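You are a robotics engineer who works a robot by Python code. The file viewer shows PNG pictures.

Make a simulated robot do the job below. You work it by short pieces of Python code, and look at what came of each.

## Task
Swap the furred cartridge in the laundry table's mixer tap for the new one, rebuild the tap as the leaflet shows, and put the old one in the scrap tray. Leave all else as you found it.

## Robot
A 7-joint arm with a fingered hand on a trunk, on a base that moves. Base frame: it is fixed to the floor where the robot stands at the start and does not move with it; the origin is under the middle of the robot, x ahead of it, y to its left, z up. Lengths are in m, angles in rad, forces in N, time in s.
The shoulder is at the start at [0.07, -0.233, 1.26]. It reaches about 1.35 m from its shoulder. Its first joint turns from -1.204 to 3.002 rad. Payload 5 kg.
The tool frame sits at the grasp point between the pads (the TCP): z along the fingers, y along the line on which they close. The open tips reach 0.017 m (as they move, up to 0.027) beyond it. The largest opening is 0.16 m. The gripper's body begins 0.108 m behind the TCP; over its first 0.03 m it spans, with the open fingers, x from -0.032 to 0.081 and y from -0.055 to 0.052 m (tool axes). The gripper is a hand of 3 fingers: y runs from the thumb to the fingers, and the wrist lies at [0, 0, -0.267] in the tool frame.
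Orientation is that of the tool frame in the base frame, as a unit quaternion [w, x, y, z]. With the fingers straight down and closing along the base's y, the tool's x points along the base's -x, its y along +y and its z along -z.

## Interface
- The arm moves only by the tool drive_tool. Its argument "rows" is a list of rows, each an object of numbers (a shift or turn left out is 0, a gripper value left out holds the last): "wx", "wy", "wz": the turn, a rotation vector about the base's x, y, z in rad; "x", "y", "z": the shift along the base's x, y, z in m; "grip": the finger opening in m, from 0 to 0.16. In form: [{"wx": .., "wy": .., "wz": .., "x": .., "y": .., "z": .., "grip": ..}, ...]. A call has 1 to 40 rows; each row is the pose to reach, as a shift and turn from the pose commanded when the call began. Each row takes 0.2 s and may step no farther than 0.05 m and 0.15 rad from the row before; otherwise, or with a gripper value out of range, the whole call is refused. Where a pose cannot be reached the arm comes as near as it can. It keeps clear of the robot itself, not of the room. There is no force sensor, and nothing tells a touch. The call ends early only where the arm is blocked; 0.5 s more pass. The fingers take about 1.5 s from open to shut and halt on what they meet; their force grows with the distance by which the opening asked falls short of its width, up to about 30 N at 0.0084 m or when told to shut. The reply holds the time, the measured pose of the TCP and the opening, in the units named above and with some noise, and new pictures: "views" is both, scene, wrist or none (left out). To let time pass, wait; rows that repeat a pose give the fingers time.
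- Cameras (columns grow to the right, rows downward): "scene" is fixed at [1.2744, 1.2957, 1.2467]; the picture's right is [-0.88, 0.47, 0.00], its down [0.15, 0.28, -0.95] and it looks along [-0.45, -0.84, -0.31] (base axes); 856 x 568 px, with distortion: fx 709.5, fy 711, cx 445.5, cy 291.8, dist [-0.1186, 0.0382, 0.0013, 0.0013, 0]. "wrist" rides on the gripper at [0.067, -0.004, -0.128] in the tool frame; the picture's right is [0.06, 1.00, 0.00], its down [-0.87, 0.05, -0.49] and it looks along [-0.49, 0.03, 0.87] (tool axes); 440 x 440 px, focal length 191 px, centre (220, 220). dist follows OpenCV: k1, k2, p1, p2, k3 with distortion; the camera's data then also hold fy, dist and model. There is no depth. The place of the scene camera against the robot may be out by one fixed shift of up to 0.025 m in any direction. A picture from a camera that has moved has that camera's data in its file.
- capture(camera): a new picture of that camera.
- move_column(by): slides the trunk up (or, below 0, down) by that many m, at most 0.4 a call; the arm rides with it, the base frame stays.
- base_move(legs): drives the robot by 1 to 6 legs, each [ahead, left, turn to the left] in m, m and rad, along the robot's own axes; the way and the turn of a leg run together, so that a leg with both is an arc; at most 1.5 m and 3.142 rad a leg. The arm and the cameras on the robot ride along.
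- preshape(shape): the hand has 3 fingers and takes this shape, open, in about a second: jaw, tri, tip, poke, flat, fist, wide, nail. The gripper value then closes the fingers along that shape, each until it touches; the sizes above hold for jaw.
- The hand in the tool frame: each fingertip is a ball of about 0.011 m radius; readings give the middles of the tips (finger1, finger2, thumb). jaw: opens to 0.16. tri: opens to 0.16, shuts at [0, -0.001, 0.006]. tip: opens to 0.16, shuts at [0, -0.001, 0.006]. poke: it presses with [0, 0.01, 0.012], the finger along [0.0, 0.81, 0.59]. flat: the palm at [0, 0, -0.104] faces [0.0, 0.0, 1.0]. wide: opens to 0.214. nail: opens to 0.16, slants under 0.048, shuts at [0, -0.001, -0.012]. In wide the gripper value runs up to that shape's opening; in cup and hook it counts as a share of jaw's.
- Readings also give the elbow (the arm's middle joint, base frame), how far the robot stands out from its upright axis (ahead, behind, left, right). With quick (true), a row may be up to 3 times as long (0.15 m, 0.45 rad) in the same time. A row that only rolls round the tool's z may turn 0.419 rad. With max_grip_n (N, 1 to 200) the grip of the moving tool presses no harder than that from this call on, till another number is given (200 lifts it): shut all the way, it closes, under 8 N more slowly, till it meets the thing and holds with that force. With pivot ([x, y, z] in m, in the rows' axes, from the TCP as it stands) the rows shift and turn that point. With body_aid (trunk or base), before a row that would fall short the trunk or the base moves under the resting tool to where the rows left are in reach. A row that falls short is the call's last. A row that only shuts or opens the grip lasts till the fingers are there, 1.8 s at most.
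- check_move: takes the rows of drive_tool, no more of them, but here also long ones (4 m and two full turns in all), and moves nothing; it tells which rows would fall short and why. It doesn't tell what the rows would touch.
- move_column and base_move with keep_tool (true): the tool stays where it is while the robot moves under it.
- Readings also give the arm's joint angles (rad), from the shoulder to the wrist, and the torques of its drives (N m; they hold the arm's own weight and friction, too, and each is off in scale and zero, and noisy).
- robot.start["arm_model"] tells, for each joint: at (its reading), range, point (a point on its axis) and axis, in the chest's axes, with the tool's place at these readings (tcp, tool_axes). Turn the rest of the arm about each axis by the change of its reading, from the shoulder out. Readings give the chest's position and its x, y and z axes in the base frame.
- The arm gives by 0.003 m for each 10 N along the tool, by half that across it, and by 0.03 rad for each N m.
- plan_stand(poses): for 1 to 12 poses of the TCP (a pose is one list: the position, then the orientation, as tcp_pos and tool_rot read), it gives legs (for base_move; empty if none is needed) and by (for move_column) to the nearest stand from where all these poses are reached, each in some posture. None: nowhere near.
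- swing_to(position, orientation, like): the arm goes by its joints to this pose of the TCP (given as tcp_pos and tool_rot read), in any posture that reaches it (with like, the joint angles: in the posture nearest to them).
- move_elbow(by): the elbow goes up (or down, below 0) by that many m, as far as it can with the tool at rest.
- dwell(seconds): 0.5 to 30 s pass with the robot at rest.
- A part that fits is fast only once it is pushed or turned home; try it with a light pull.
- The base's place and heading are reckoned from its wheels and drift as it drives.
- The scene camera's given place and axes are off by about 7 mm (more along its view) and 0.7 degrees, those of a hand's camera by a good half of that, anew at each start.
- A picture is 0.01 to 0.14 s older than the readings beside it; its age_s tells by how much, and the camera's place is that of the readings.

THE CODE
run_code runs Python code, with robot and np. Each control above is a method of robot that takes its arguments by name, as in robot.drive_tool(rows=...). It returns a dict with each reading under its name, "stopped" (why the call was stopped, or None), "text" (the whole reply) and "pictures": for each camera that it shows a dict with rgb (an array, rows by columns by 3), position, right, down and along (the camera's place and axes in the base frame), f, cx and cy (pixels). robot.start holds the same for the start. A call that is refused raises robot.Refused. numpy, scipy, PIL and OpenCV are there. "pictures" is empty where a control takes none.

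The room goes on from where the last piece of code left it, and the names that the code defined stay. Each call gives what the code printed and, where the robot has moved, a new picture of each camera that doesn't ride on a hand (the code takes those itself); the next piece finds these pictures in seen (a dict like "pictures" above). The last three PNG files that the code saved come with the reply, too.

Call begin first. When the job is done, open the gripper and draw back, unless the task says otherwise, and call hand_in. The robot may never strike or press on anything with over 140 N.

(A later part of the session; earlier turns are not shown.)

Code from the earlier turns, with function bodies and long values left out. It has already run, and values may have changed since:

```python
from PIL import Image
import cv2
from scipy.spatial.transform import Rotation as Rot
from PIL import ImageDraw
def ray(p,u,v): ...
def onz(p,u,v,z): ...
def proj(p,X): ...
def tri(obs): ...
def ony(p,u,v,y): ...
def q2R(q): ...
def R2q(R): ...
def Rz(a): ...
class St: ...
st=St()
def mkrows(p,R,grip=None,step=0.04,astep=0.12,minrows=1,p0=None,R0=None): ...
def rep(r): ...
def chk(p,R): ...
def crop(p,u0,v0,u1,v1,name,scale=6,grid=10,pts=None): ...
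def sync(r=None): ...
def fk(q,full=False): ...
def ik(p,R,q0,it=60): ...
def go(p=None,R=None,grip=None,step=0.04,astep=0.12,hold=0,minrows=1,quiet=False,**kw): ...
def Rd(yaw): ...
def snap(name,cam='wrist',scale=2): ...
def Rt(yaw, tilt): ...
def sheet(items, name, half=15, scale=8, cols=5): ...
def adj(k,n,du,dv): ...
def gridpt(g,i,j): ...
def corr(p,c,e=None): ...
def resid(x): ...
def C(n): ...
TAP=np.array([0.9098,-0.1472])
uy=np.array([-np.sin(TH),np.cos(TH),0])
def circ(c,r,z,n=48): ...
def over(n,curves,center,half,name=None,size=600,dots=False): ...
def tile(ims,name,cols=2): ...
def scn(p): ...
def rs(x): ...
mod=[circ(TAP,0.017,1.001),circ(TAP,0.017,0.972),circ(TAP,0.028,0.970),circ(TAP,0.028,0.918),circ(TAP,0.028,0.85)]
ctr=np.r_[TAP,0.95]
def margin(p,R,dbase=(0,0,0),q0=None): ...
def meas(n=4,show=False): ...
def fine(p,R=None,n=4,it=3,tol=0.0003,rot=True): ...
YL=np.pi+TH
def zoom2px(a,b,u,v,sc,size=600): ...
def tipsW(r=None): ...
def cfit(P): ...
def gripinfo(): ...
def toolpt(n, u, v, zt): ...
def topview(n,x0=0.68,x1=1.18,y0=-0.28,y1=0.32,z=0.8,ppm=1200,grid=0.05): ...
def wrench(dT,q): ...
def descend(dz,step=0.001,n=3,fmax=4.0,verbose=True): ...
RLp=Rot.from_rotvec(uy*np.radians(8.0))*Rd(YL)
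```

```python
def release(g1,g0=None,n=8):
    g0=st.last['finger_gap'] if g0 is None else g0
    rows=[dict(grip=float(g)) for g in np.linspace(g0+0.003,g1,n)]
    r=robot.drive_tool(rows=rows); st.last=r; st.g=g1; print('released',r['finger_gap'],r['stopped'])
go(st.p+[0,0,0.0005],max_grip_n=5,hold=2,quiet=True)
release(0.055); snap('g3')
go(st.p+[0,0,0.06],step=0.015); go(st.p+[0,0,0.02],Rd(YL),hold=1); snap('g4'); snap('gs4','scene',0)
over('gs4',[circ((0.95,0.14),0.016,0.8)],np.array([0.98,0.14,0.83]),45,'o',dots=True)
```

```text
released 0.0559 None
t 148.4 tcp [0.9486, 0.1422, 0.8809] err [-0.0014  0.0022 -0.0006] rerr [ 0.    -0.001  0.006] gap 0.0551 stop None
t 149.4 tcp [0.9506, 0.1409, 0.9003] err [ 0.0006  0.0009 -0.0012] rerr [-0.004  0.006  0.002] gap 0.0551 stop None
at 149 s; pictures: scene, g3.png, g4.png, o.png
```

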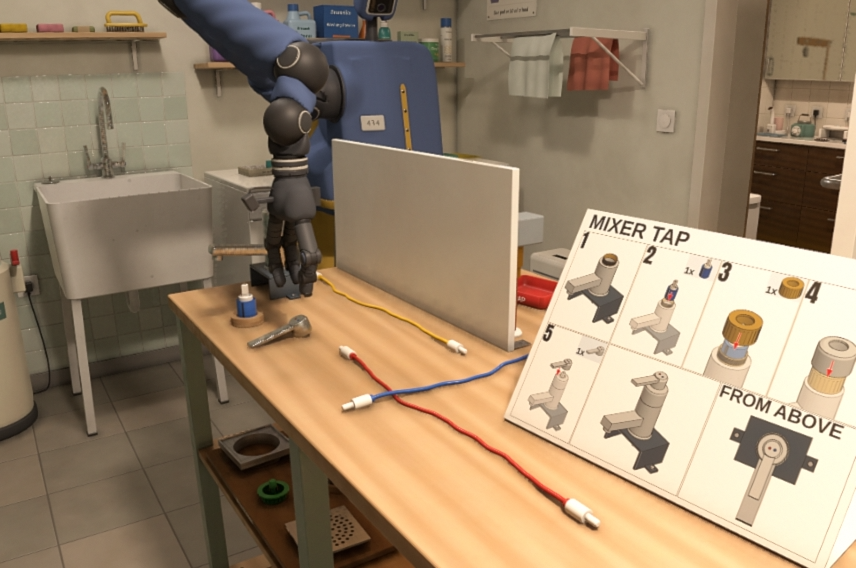

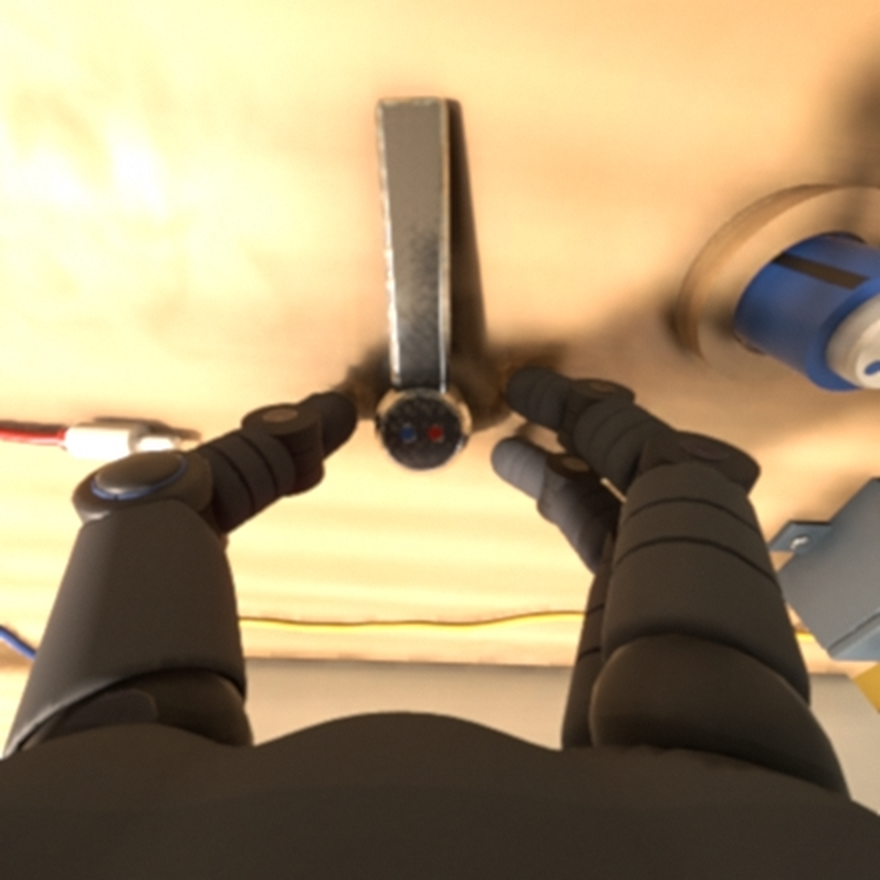

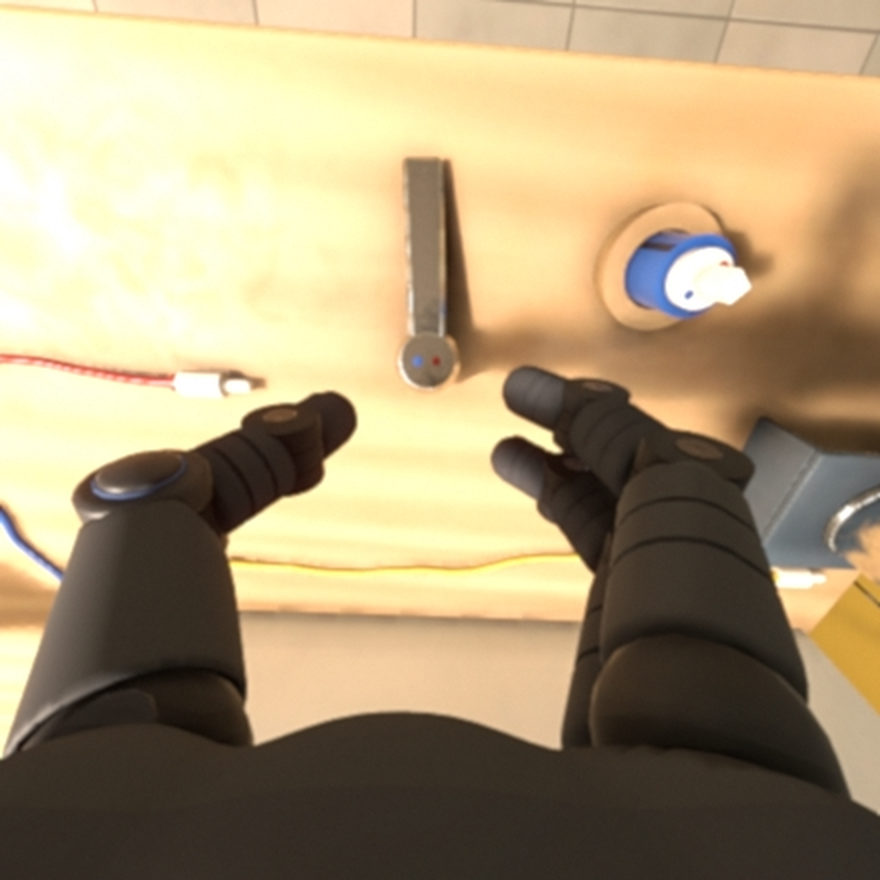

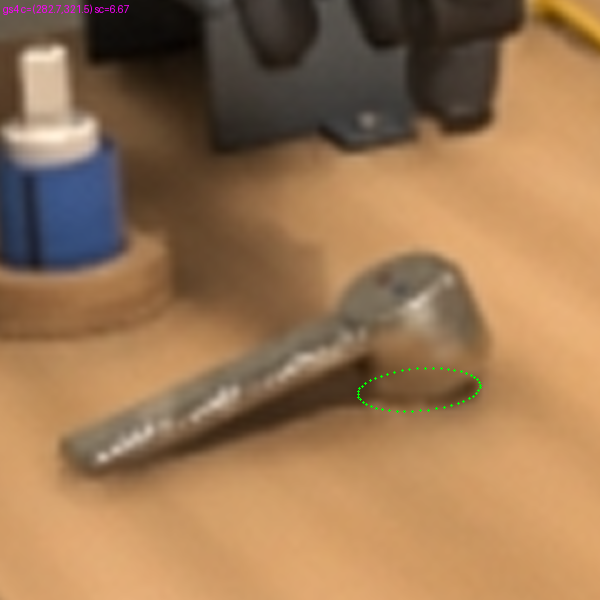

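```python
go([0.95,0.14,1.06],grip=0.085)
go(np.r_[TAP,1.06]+0.001*uy); go(np.r_[TAP,1.02]+0.001*uy,hold=1); snap('h1')
mod2=[circ(TAP,0.0275,0.968),circ(TAP,0.0275,0.916),circ(TAP,0.005,0.989)]
over('h1',mod2,np.r_[TAP,0.96],45,'o',dots=True,size=800)
```

```text
t 150.7 tcp [0.9506, 0.1426, 1.0598] err [ 0.0006  0.0026 -0.0002] rerr [-0.002  0.006  0.002] gap 0.0841 stop None
t 153.2 tcp [0.9105, -0.1454, 1.0599] err [ 0.0008  0.0008 -0.0001] rerr [-0.004  0.006  0.002] gap 0.0842 stop None
t 154.8 tcp [0.9094, -0.1442, 1.0185] err [-0.0003  0.002  -0.0015] rerr [-0.004  0.006  0.002] gap 0.0842 stop None
at 155 s; pictures: scene, h1.png, o.png
```

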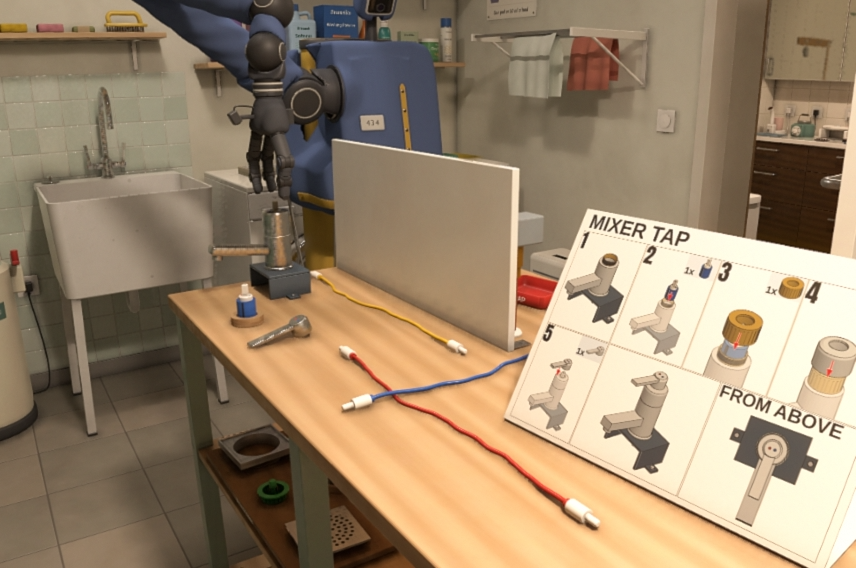

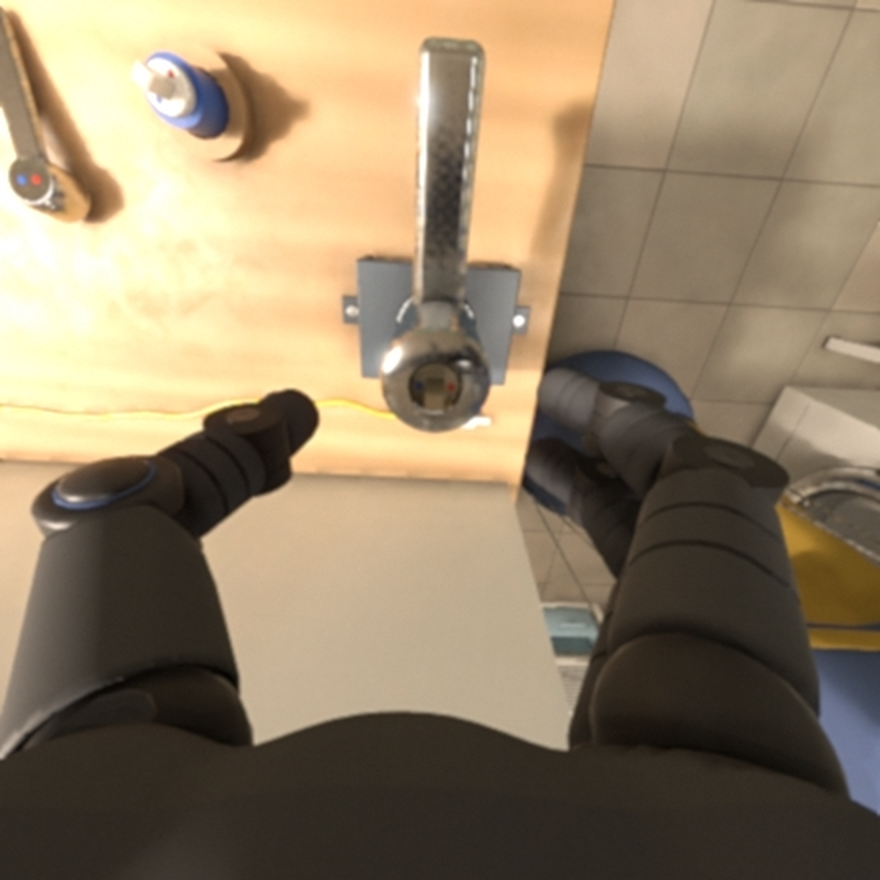

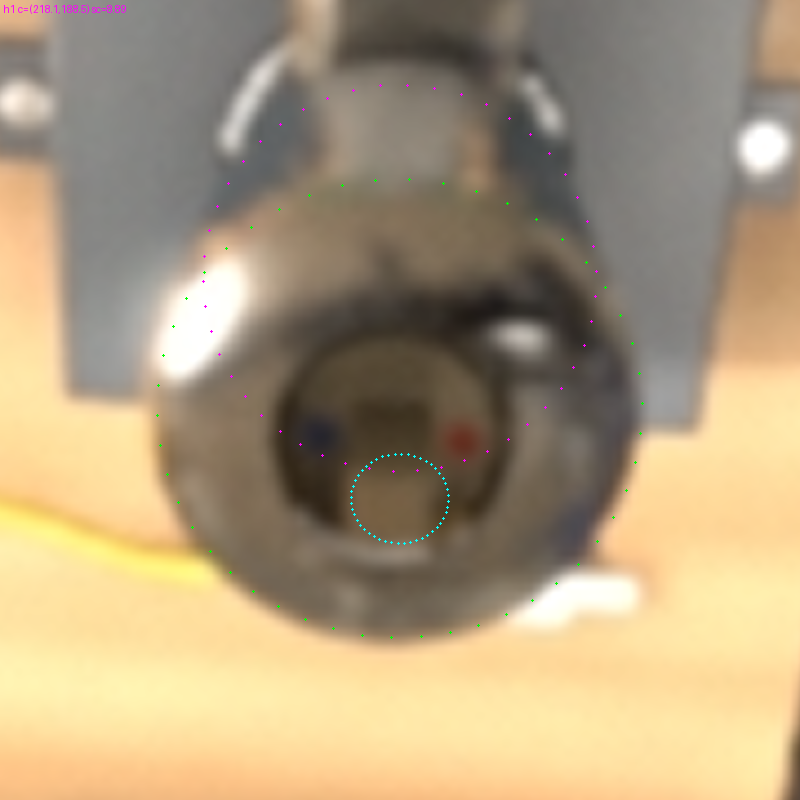

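```python
go([st.p[0]-0.0005,st.p[1]-0.0013,0.951],step=0.015,hold=1)
mb=meas(4,True)
go(grip=0.0,max_grip_n=6,hold=5); gripinfo(); m=meas(4,True); print(wrench(m.T-mb.T,m.q)); snap('h2')
over('h2',mod2,np.r_[TAP,0.96],70,'o',dots=True,size=800)
```

```text
t 156.5 tcp [0.9082, -0.1464, 0.95] err [-0.001   0.0011 -0.001 ] rerr [-0.004  0.006  0.002] gap 0.0842 stop None
meas [ 0.9082 -0.1463  0.9499] dcmd [-0.001   0.0012 -0.0011] rot [-0.004  0.006  0.002] gap 0.0842 T [26.25 30.25 11.96 -3.93 -0.01 -0.26 -0.35]
t 161.2 tcp [0.9082, -0.1464, 0.9495] err [-0.001   0.0011 -0.0015] rerr [-0.006  0.006  0.002] gap 0.0505 stop None
tips [[0.0149, 0.0349, 0.0059], [-0.0145, 0.0358, 0.0051], [-0.0002, -0.0362, 0.0047]] gap 0.0505 centre tool [-0.0008  0.0011] r 0.0263 world [ 0.9075 -0.1476] z [0.9437 0.9447 0.9446]
meas [ 0.9082 -0.1464  0.9495] dcmd [-0.001   0.0011 -0.0015] rot [-0.006  0.006  0.002] gap 0.0505 T [26.97 30.48 12.52 -4.45  0.16 -0.34 -0.39]
[ 0.13020955 -0.60103154 -1.09606389]
at 163 s; pictures: scene, h2.png, o.png
```

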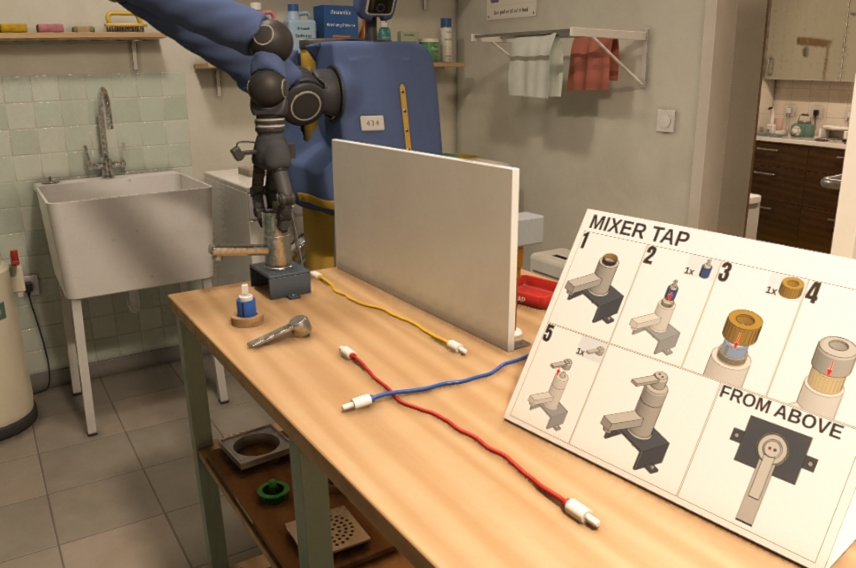

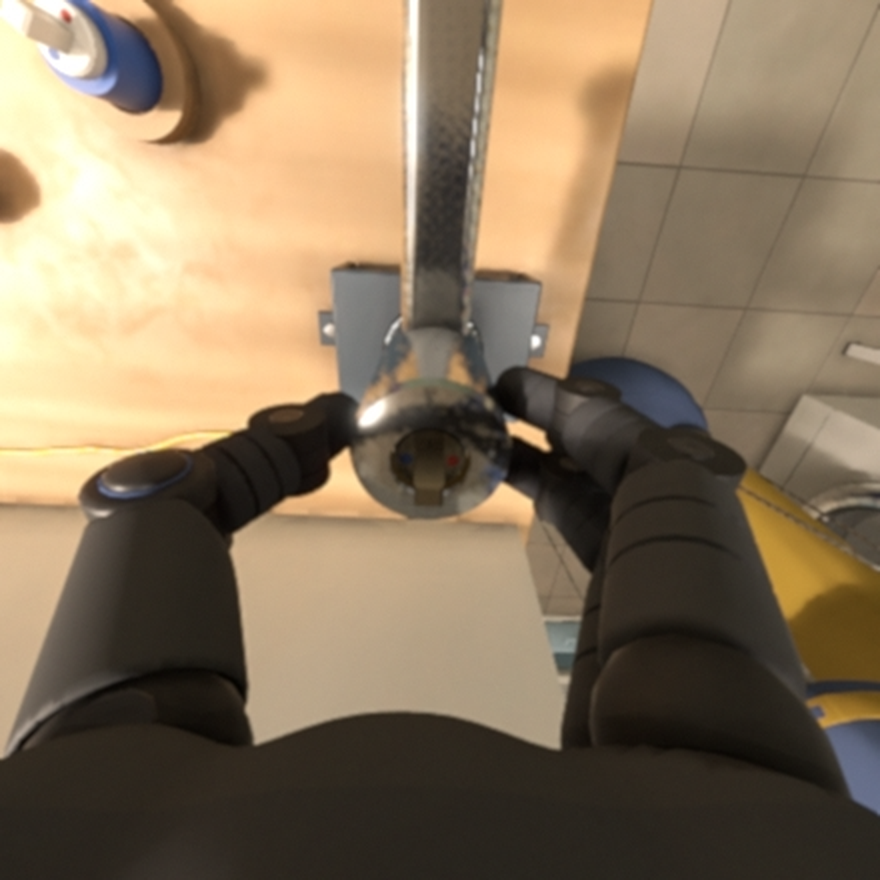

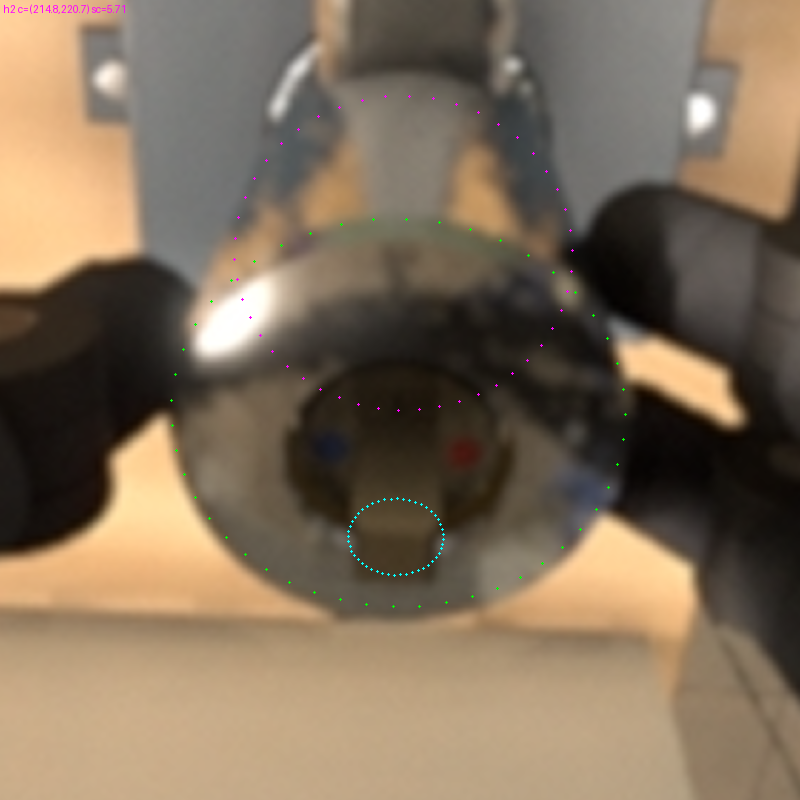

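```python
def ascend(dz,step=0.002,n=2,fmax=15,mb=None,verbose=True):
    mb=mb or meas(4); z0=st.p[2]
    while st.p[2]<z0+dz-1e-6:
        go(st.p+[0,0,step],quiet=True); m=meas(n); Fo=wrench(m.T-mb.T,m.q)
        if verbose: print('zc %.4f zm %.4f'%(st.p[2],m.p[2]),'dxy',(m.p-st.p)[:2].round(4),'F',Fo.round(1),'T7 %.2f'%(m.T[6]-mb.T[6]),'gap %.4f'%m.gap)
        if np.linalg.norm(Fo)>fmax: return True
    return False
go(grip=0.0,max_grip_n=15,hold=2); gripinfo(); snap('h3',scale=0)
CAP_CMD=(st.p.copy(),st.R); print(CAP_CMD[0])
print(ascend(0.016,mb=mb)); snap('h4'); snap('hs4','scene',0); over('hs4',mod,ctr,45,'o',dots=True)
```

```text
t 163.9 tcp [0.9082, -0.1463, 0.9495] err [-0.001   0.0012 -0.0015] rerr [-0.006  0.006  0.002] gap 0.0489 stop None
tips [[0.0149, 0.0349, 0.0059], [-0.0145, 0.0358, 0.0051], [-0.0002, -0.0362, 0.0047]] gap 0.0489 centre tool [-0.0008  0.0011] r 0.0263 world [ 0.9075 -0.1475] z [0.9437 0.9447 0.9446]
[ 0.90918593 -0.14750653  0.951     ]
zc 0.9530 zm 0.9499 dxy [-0.0008  0.0013] F [-1.9 -0.5 -5.9] T7 -0.06 gap 0.0488
zc 0.9550 zm 0.9544 dxy [0.0001 0.0011] F [-0.1  0.2 -0.4] T7 -0.05 gap 0.0489
zc 0.9570 zm 0.9560 dxy [0.0004 0.0019] F [-0.1  0.  -0.4] T7 -0.08 gap 0.0489
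zc 0.9590 zm 0.9580 dxy [0.0004 0.0023] F [ 0.2  0.  -0.5] T7 -0.06 gap 0.0489
zc 0.9610 zm 0.9596 dxy [0.001  0.0012] F [-0.4 -0.5 -0. ] T7 0.02 gap 0.0489
zc 0.9630 zm 0.9634 dxy [0.0006 0.003 ] F [-0.1 -0.2  0.4] T7 -0.06 gap 0.0489
zc 0.9650 zm 0.9635 dxy [0.0002 0.0023] F [ 0.  -0.4  0.8] T7 -0.01 gap 0.0489
zc 0.9670 zm 0.9653 dxy [0.0008 0.0016] F [-0.4 -0.2  0.2] T7 0.02 gap 0.0489
False
at 176 s; pictures: scene, h4.png, o.png
```

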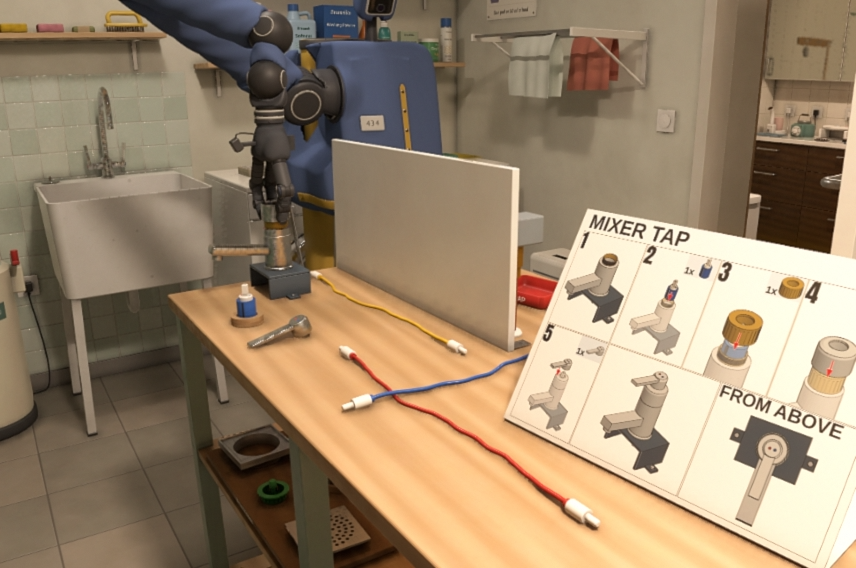

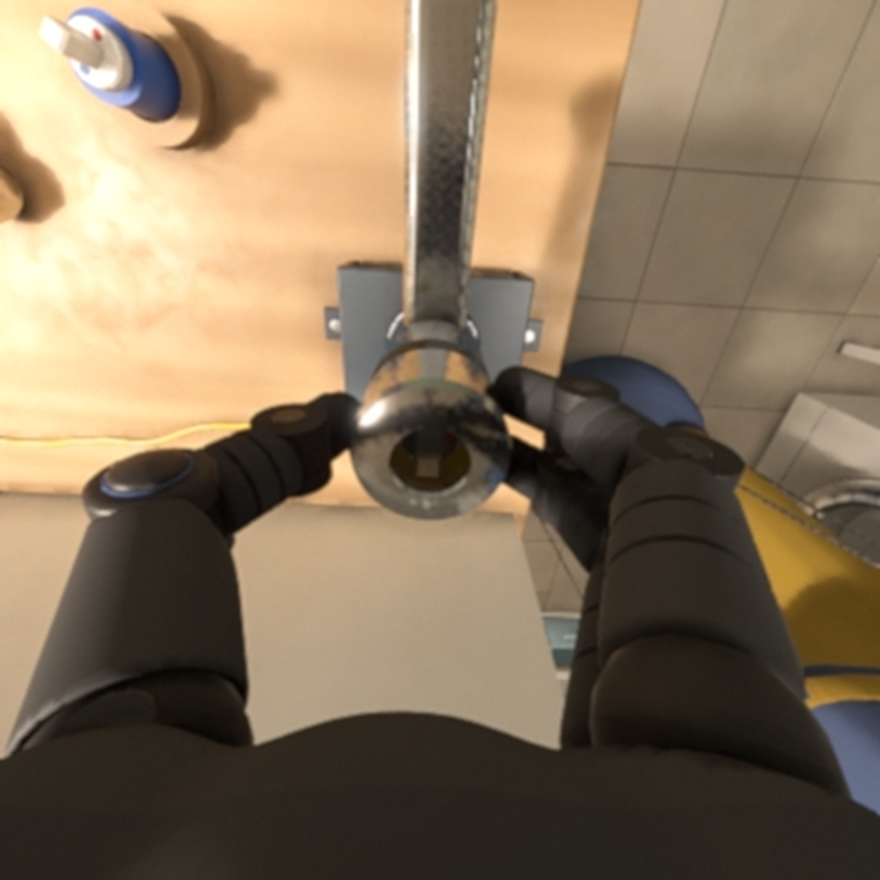

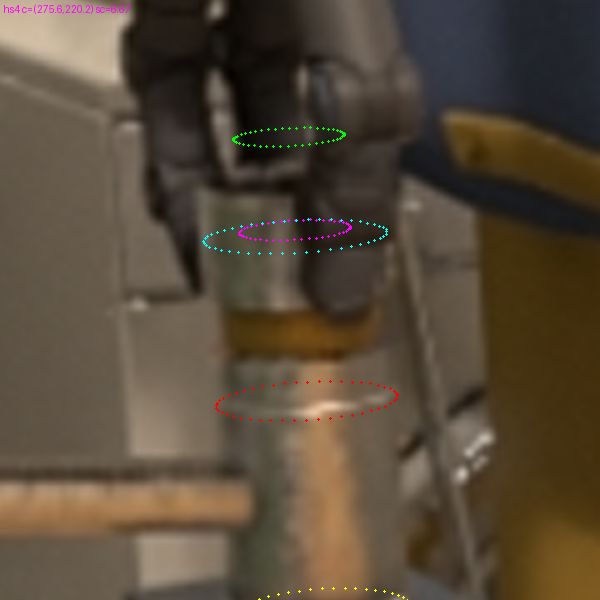

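```python
print(ascend(0.016,step=0.004,mb=mb,fmax=6)); snap('h5',scale=0)
go(st.p+[0,0,0.012],step=0.004,hold=1); snap('h6',scale=0); snap('hs6','scene',0)
go(st.p+[0,0,0.03],step=0.01,hold=1); snap('h7'); snap('hs7','scene',0)
tile([over('hs6',mod,ctr+[0,0,0.02],35,dots=True),over('hs7',[circ(TAP,0.024,0.935),circ(TAP,0.024,0.963)],ctr+[0,0,0.03],35,dots=True)],'o')
```

```text
zc 0.9710 zm 0.9702 dxy [0.     0.0017] F [-0.4 -0.5 -0.1] T7 -0.06 gap 0.0488
zc 0.9750 zm 0.9740 dxy [0.     0.0014] F [-0.4 -0.2 -0. ] T7 -0.06 gap 0.0488
zc 0.9790 zm 0.9774 dxy [0.0003 0.0022] F [-0.5 -0.7 -0. ] T7 -0.04 gap 0.0488
zc 0.9830 zm 0.9829 dxy [-0.0003  0.0027] F [-0.4 -0.9  0.8] T7 0.04 gap 0.0488
False
t 183.6 tcp [0.9101, -0.1463, 0.9941] err [ 0.0009  0.0012 -0.0009] rerr [-0.004  0.006  0.002] gap 0.0488 stop None
t 184.6 tcp [0.9091, -0.1474, 1.0235] err [-0.0001  0.0001 -0.0015] rerr [-0.004  0.006  0.002] gap 0.0488 stop None
at 185 s; pictures: scene, h7.png, o.png
```

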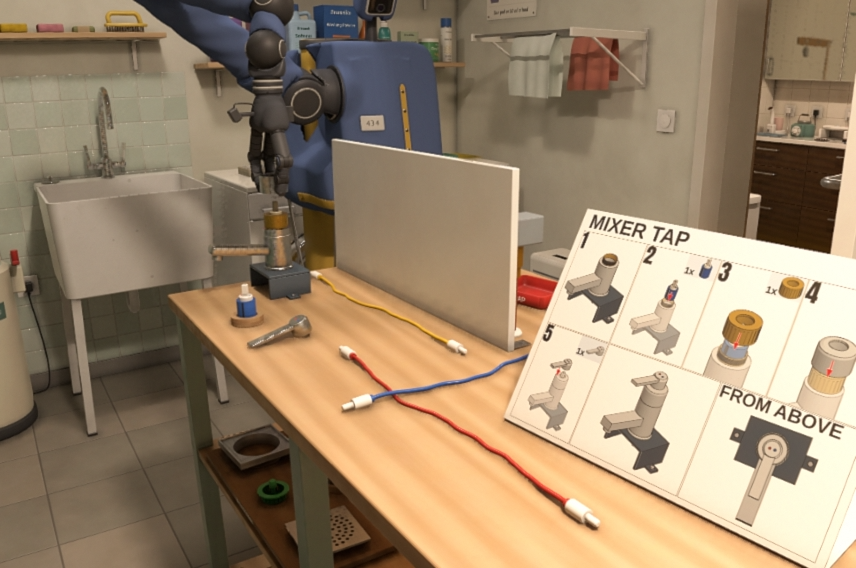

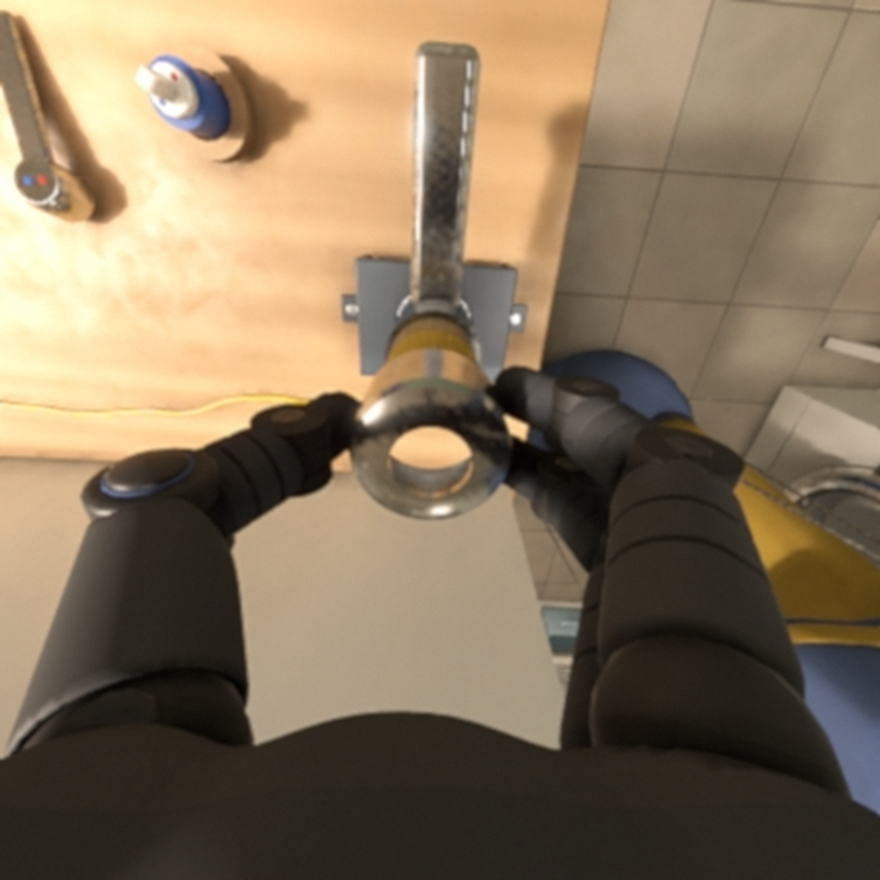

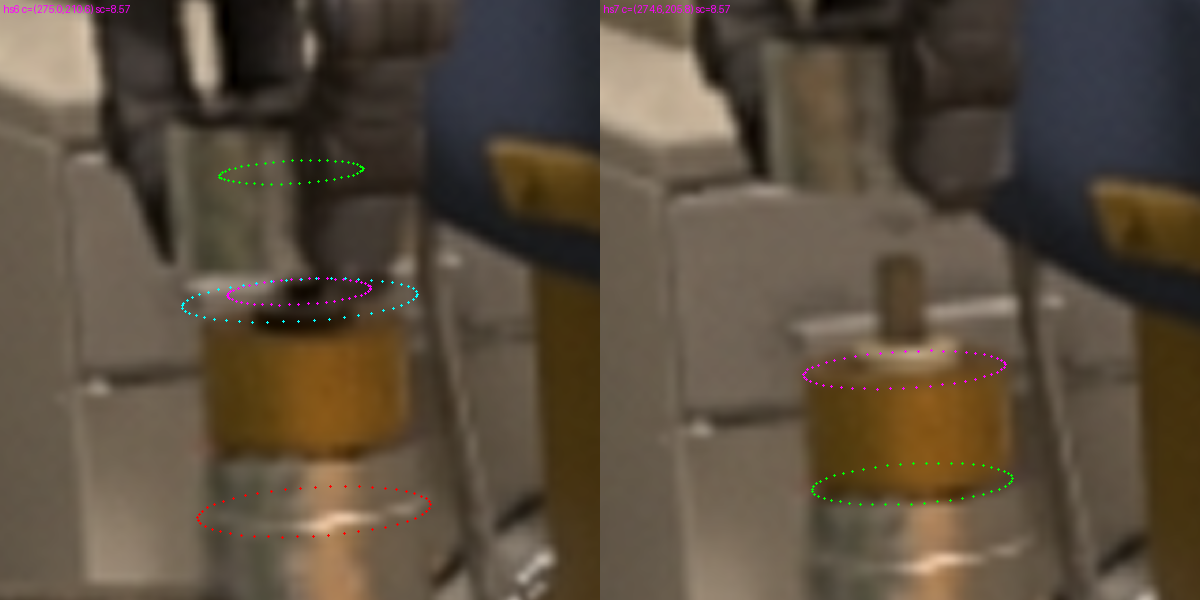

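```python
go(st.p+[0,0,0.03]); chk([0.865,0.10,0.82],st.R)
go([0.865,0.10,1.05]); go([0.865,0.10,0.85]); go([0.865,0.10,0.825],step=0.01,hold=1)
print(descend(0.012,fmax=2.5)); CAP_PARK=(st.p.copy(),st.R); snap('i1',scale=0); snap('is1','scene',0)
tile([over('i1',[],(215,220),80),over('is1',[circ((0.865,0.10),0.0275,0.8)],np.array([0.865,0.10,0.82]),40,dots=True)],'o')
```

```text
t 185.2 tcp [0.9103, -0.146, 1.0546] err [ 0.0011  0.0015 -0.0004] rerr [-0.004  0.006  0.004] gap 0.0488 stop None
every row is in reach
fingertips at the last pose, as now bent (base frame): [[0.884, 0.068, 0.813], [0.854, 0.065, 0.813], [0.861, 0.137, 0.814]]
t 187.1 tcp [0.8657, 0.0999, 1.0498] err [ 0.0007 -0.0001 -0.0002] rerr [-0.004  0.006  0.004] gap 0.0488 stop None
t 188.8 tcp [0.8663, 0.1009, 0.8493] err [ 0.0013  0.0009 -0.0007] rerr [-0.002  0.002  0.004] gap 0.0488 stop None
t 190.1 tcp [0.865, 0.1017, 0.8232] err [ 0.      0.0017 -0.0018] rerr [-0.     0.004  0.006] gap 0.0488 stop None
zc 0.8230 zm 0.8232 dxy [0.0004 0.001 ] F [-0.  -0.2 -0.1] T7 -0.05 gap 0.0488
zc 0.8220 zm 0.8219 dxy [-0.0008  0.0017] F [-0.3 -0.5  0.1] T7 -0.04 gap 0.0488
zc 0.8210 zm 0.8202 dxy [0.0008 0.001 ] F [-0.3 -0.1 -0.1] T7 -0.05 gap 0.0489
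zc 0.8200 zm 0.8197 dxy [0.0001 0.0007] F [-0.1 -0.4  0.7] T7 -0.07 gap 0.0489
zc 0.8190 zm 0.8193 dxy [0.0003 0.0008] F [-0.7 -0.4  1.4] T7 -0.06 gap 0.0489
zc 0.8180 zm 0.8193 dxy [0.     0.0012] F [ 0.5 -1.4  3.1] T7 -0.09 gap 0.0490
True
at 205 s; pictures: scene, o.png
```

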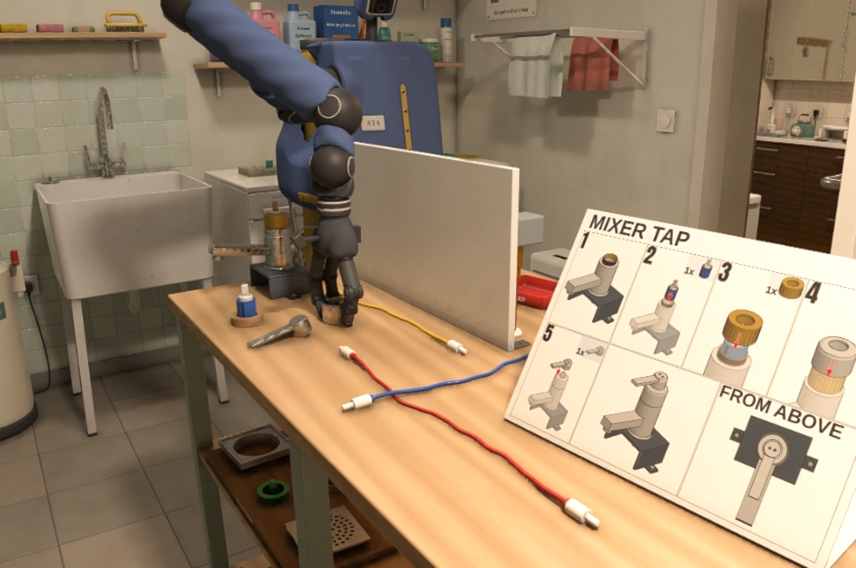

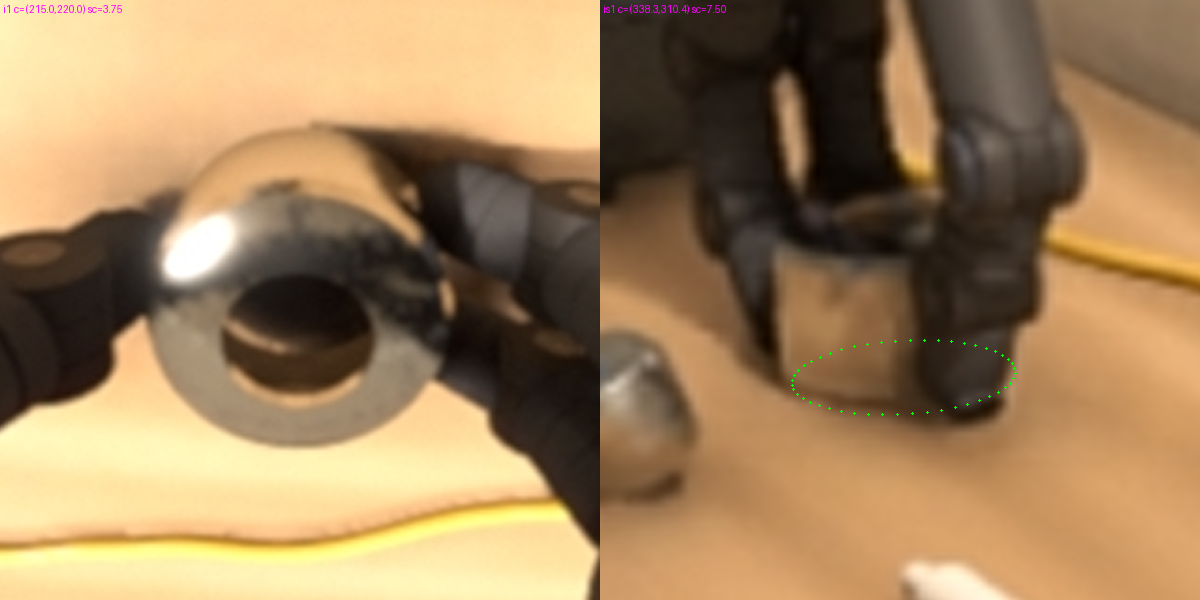

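```python
go(st.p+[0,0,0.002],max_grip_n=5,hold=1,quiet=True)
release(0.08); snap('i2',scale=0)
go(st.p+[0,0,0.05],step=0.015); snap('i3',scale=0); go([0.865,0.10,1.05])
AXC=np.array([0.9093,-0.1485])   # commanded xy that puts the TCP on the tap's axis
go(np.r_[AXC,1.05]+0.001*uy); go(np.r_[AXC,1.0]+0.001*uy,hold=1); snap('j1')
mod3=[circ(TAP,0.0245,0.964),circ(TAP,0.0245,0.935)]
tile([over('i2',[],(215,220),80),over('j1',mod3,np.r_[TAP,0.96],50,dots=True)],'o')
```

```text
released 0.0795 None
t 209.6 tcp [0.8654, 0.1011, 0.8683] err [ 0.0004  0.0011 -0.0017] rerr [-0.     0.004  0.006] gap 0.0798 stop None
t 211.0 tcp [0.8646, 0.1002, 1.0493] err [-0.0004  0.0002 -0.0007] rerr [0.002 0.002 0.006] gap 0.0798 stop None
t 212.9 tcp [0.9103, -0.146, 1.0501] err [0.0011 0.0015 0.0001] rerr [0.004 0.002 0.006] gap 0.0803 stop None
t 214.0 tcp [0.9077, -0.1469, 1.0004] err [-0.0015  0.0006  0.0004] rerr [-0.    -0.     0.006] gap 0.0803 stop None
at 214 s; pictures: scene, j1.png, o.png
```

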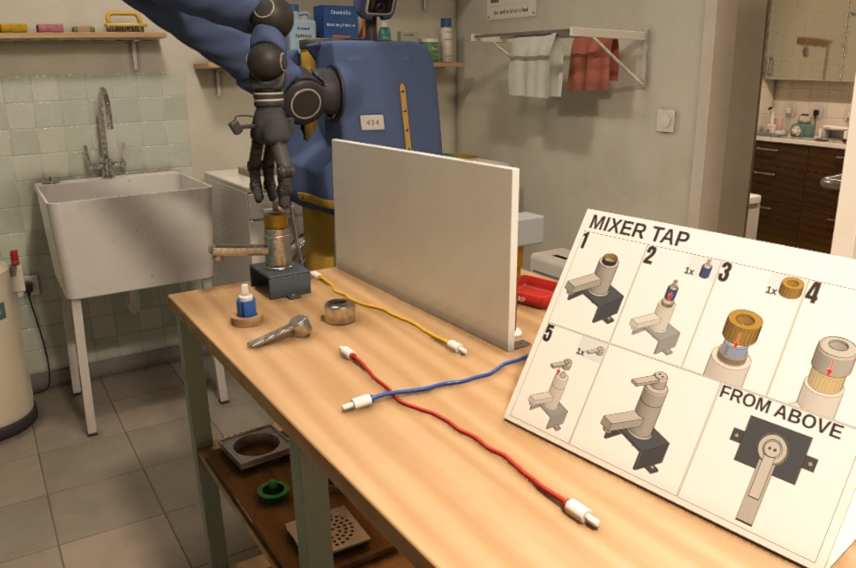

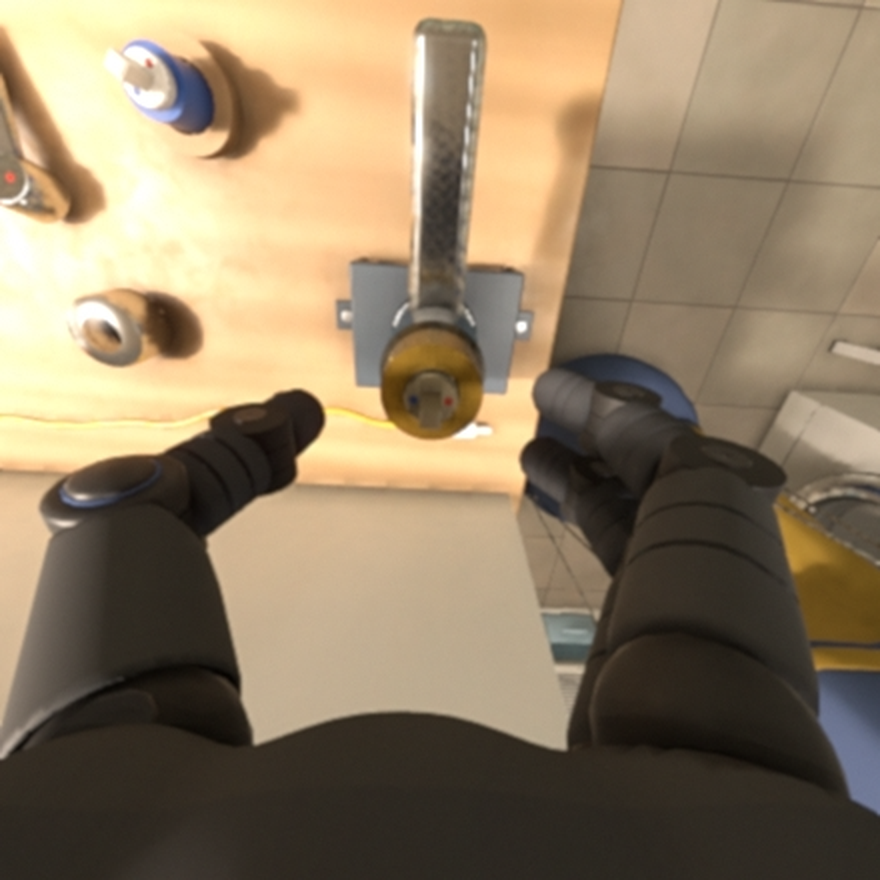

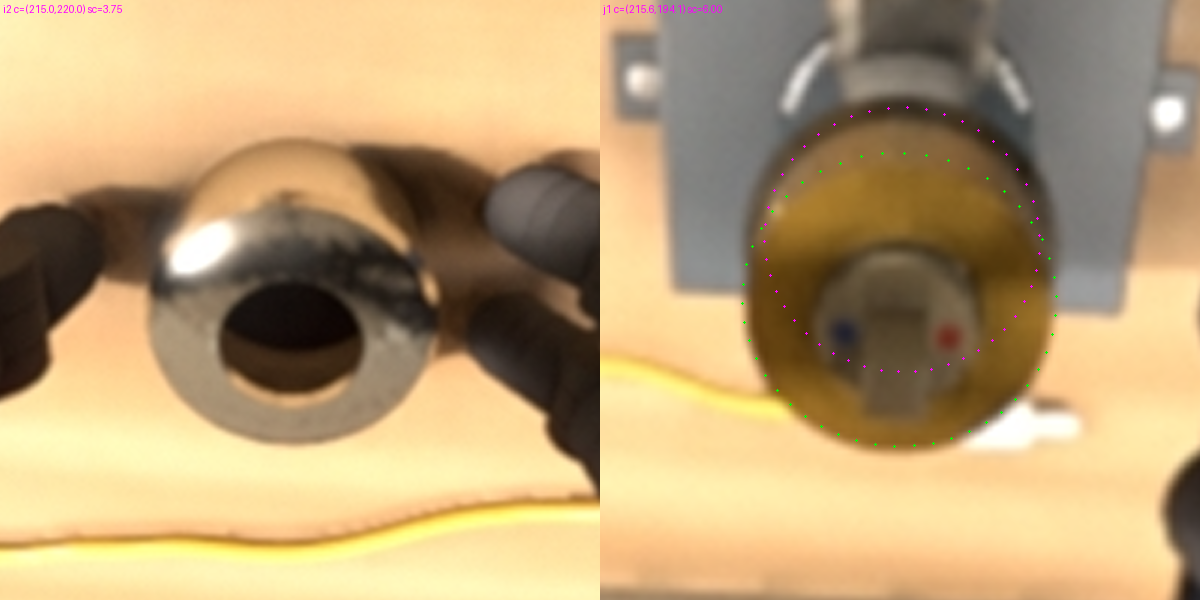

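```python
st.yaw=YL
def pose_ax(yaw,z,yc=0.0011,ax=None):
    ax=AXC if ax is None else ax
    R=Rd(yaw); return np.r_[ax,z]-R.apply([0,yc,0]),R
def turn(yaw1,z1=None,astep=0.14,yc=0.0011,ax=None,**kw):
    z0=st.p[2]; z1=z0 if z1 is None else z1; y0=st.yaw
    n=max(1,int(np.ceil(abs(yaw1-y0)/astep)))
    if n>20:
        turn((y0+yaw1)/2,(z0+z1)/2,astep,yc,ax,**kw); return turn(yaw1,z1,astep,yc,ax,**kw)
    rows=[]
    for i in range(1,n+1):
        p,R=pose_ax(y0+(yaw1-y0)*i/n,z0+(z1-z0)*i/n,yc,ax); dp=p-st.p; rv=(R*st.R.inv()).as_rotvec()
        rows.append(dict(zip(['x','y','z','wx','wy','wz'],map(float,np.r_[dp,rv]))))
    r=robot.drive_tool(rows=rows,**kw); st.last=r
    if r['stopped'] or [k for k in r if 'out of reach' in k]:
        print('STOPPED',r['text']); sync(r); raise Exception('turn ended early')
    st.p,st.R,st.yaw=p,R,yaw1; return r
def myaw(R):
    x=R.apply([-1,0,0]); a=np.arctan2(x[1],x[0]); return a+2*np.pi*np.round((st.yaw-a)/(2*np.pi))
def status(mb,n=2):
    m=meas(n); dT=m.T-mb.T; Fo=wrench(dT,m.q)
    print('yaw %.1f lag %.2f zc %.4f zm %.4f'%(np.degrees(st.yaw),np.degrees(st.yaw-myaw(m.R)),st.p[2],m.p[2]),'dxy',(m.p-st.p)[:2].round(4),'F',Fo.round(1),'T7 %.2f'%m.T[6],'gap %.4f'%m.gap,'j7 %.2f'%m.q[6]); m.F=Fo; return m
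turn(np.radians(20)); 
go(*pose_ax(st.yaw,0.957),step=0.01,hold=1); mb=meas(5,True); snap('k0',scale=0)
go(grip=0.0,max_grip_n=6,hold=5); gripinfo(); status(mb); snap('k1')
```

```text
t 220.8 tcp [0.9108, -0.1486, 0.9567] err [ 0.0011  0.0009 -0.0003] rerr [0.    0.    0.001] gap 0.0803 stop None
meas [ 0.9097 -0.1482  0.9572] dcmd [0.     0.0014 0.0002] rot [0.    0.    0.001] gap 0.0803 T [26.08 30.28 12.23 -4.1  -0.02 -0.31 -0.34]
t 226.3 tcp [0.911, -0.1479, 0.9547] err [ 0.0013  0.0016 -0.0023] rerr [0.    0.    0.001] gap 0.0387 stop None
tips [[0.015, 0.0307, 0.0075], [-0.0155, 0.0299, 0.0068], [0.0005, -0.033, 0.0047]] gap 0.0387 centre tool [0.0005 0.0005] r 0.0225 world [ 0.9103 -0.1476] z [0.9472 0.9479 0.95  ]
yaw 20.0 lag -0.04 zc 0.9570 zm 0.9547 dxy [0.0013 0.0016] F [ 1.5 -2.4  0.4] T7 -0.38 gap 0.0387 j7 2.19
at 227 s; pictures: scene, k1.png
```

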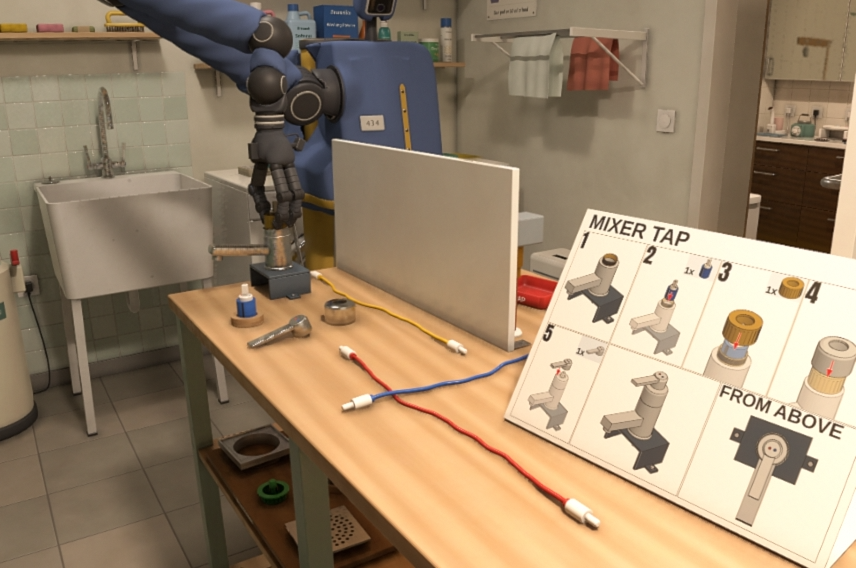

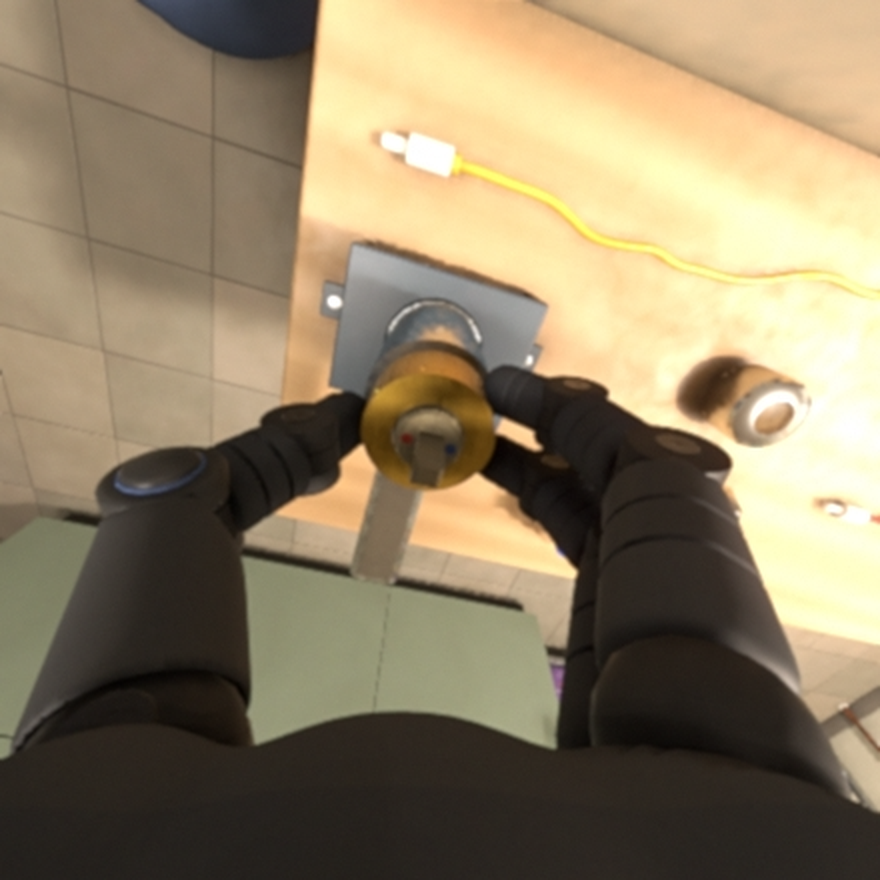

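```python
go(grip=0.0,max_grip_n=30,hold=3); gripinfo(); status(mb,4); snap('k2',scale=0)
NUT_YAW0=st.yaw
for k in range(10):
    turn(st.yaw+np.radians(2)); status(mb,3)
snap('k3',scale=0)
tile([over('k2',[],(215,210),50),over('k3',[],(215,210),50)],'o')
```

```text
t 228.2 tcp [0.9101, -0.1483, 0.9547] err [ 0.0004  0.0012 -0.0023] rerr [-0.002 -0.     0.001] gap 0.039 stop None
tips [[0.0146, 0.0296, 0.0065], [-0.0154, 0.029, 0.0062], [0.0004, -0.0308, 0.0044]] gap 0.039 centre tool [0.0002 0.0011] r 0.0209 world [ 0.9096 -0.1473] z [0.9481 0.9484 0.9504]
yaw 20.0 lag -0.04 zc 0.9570 zm 0.9547 dxy [0.0004 0.0012] F [ 1.8 -2.4 -1.6] T7 -0.40 gap 0.0390 j7 2.19
yaw 22.0 lag 0.10 zc 0.9570 zm 0.9546 dxy [0.0004 0.0012] F [ 1.4 -2.3 -0.7] T7 -0.43 gap 0.0390 j7 2.16
yaw 24.0 lag 0.10 zc 0.9570 zm 0.9548 dxy [0.0004 0.0012] F [ 2.7 -0.5 -3.6] T7 -0.43 gap 0.0388 j7 2.13
yaw 26.0 lag 0.12 zc 0.9570 zm 0.9547 dxy [0.0004 0.0013] F [ 2.4 -2.2 -1.2] T7 -0.46 gap 0.0392 j7 2.09
yaw 28.0 lag 0.34 zc 0.9570 zm 0.9547 dxy [0.0004 0.0014] F [ 2.6 -2.6 -1.1] T7 -0.46 gap 0.0392 j7 2.06
yaw 30.0 lag 0.09 zc 0.9570 zm 0.9547 dxy [0.0002 0.0014] F [ 4.4 -1.3 -1.5] T7 -0.41 gap 0.0392 j7 2.02
yaw 32.0 lag 0.09 zc 0.9570 zm 0.9549 dxy [0.0003 0.0015] F [ 3.2 -2.7 -3.1] T7 -0.39 gap 0.0392 j7 1.99
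yaw 34.0 lag 0.03 zc 0.9570 zm 0.9547 dxy [0.0003 0.0016] F [ 3.3 -3.2 -1.3] T7 -0.47 gap 0.0392 j7 1.95
yaw 36.0 lag 0.11 zc 0.9570 zm 0.9552 dxy [0.0009 0.0015] F [ 4.6 -0.1 -2. ] T7 -0.43 gap 0.0393 j7 1.92
yaw 38.0 lag 0.08 zc 0.9570 zm 0.9553 dxy [0.0008 0.0016] F [ 4.4 -0.2 -4. ] T7 -0.40 gap 0.0391 j7 1.88
yaw 40.0 lag 0.01 zc 0.9570 zm 0.9552 dxy [0.0008 0.0015] F [ 4.4 -0.  -1.3] T7 -0.46 gap 0.0391 j7 1.85
at 250 s; pictures: scene, o.png
```

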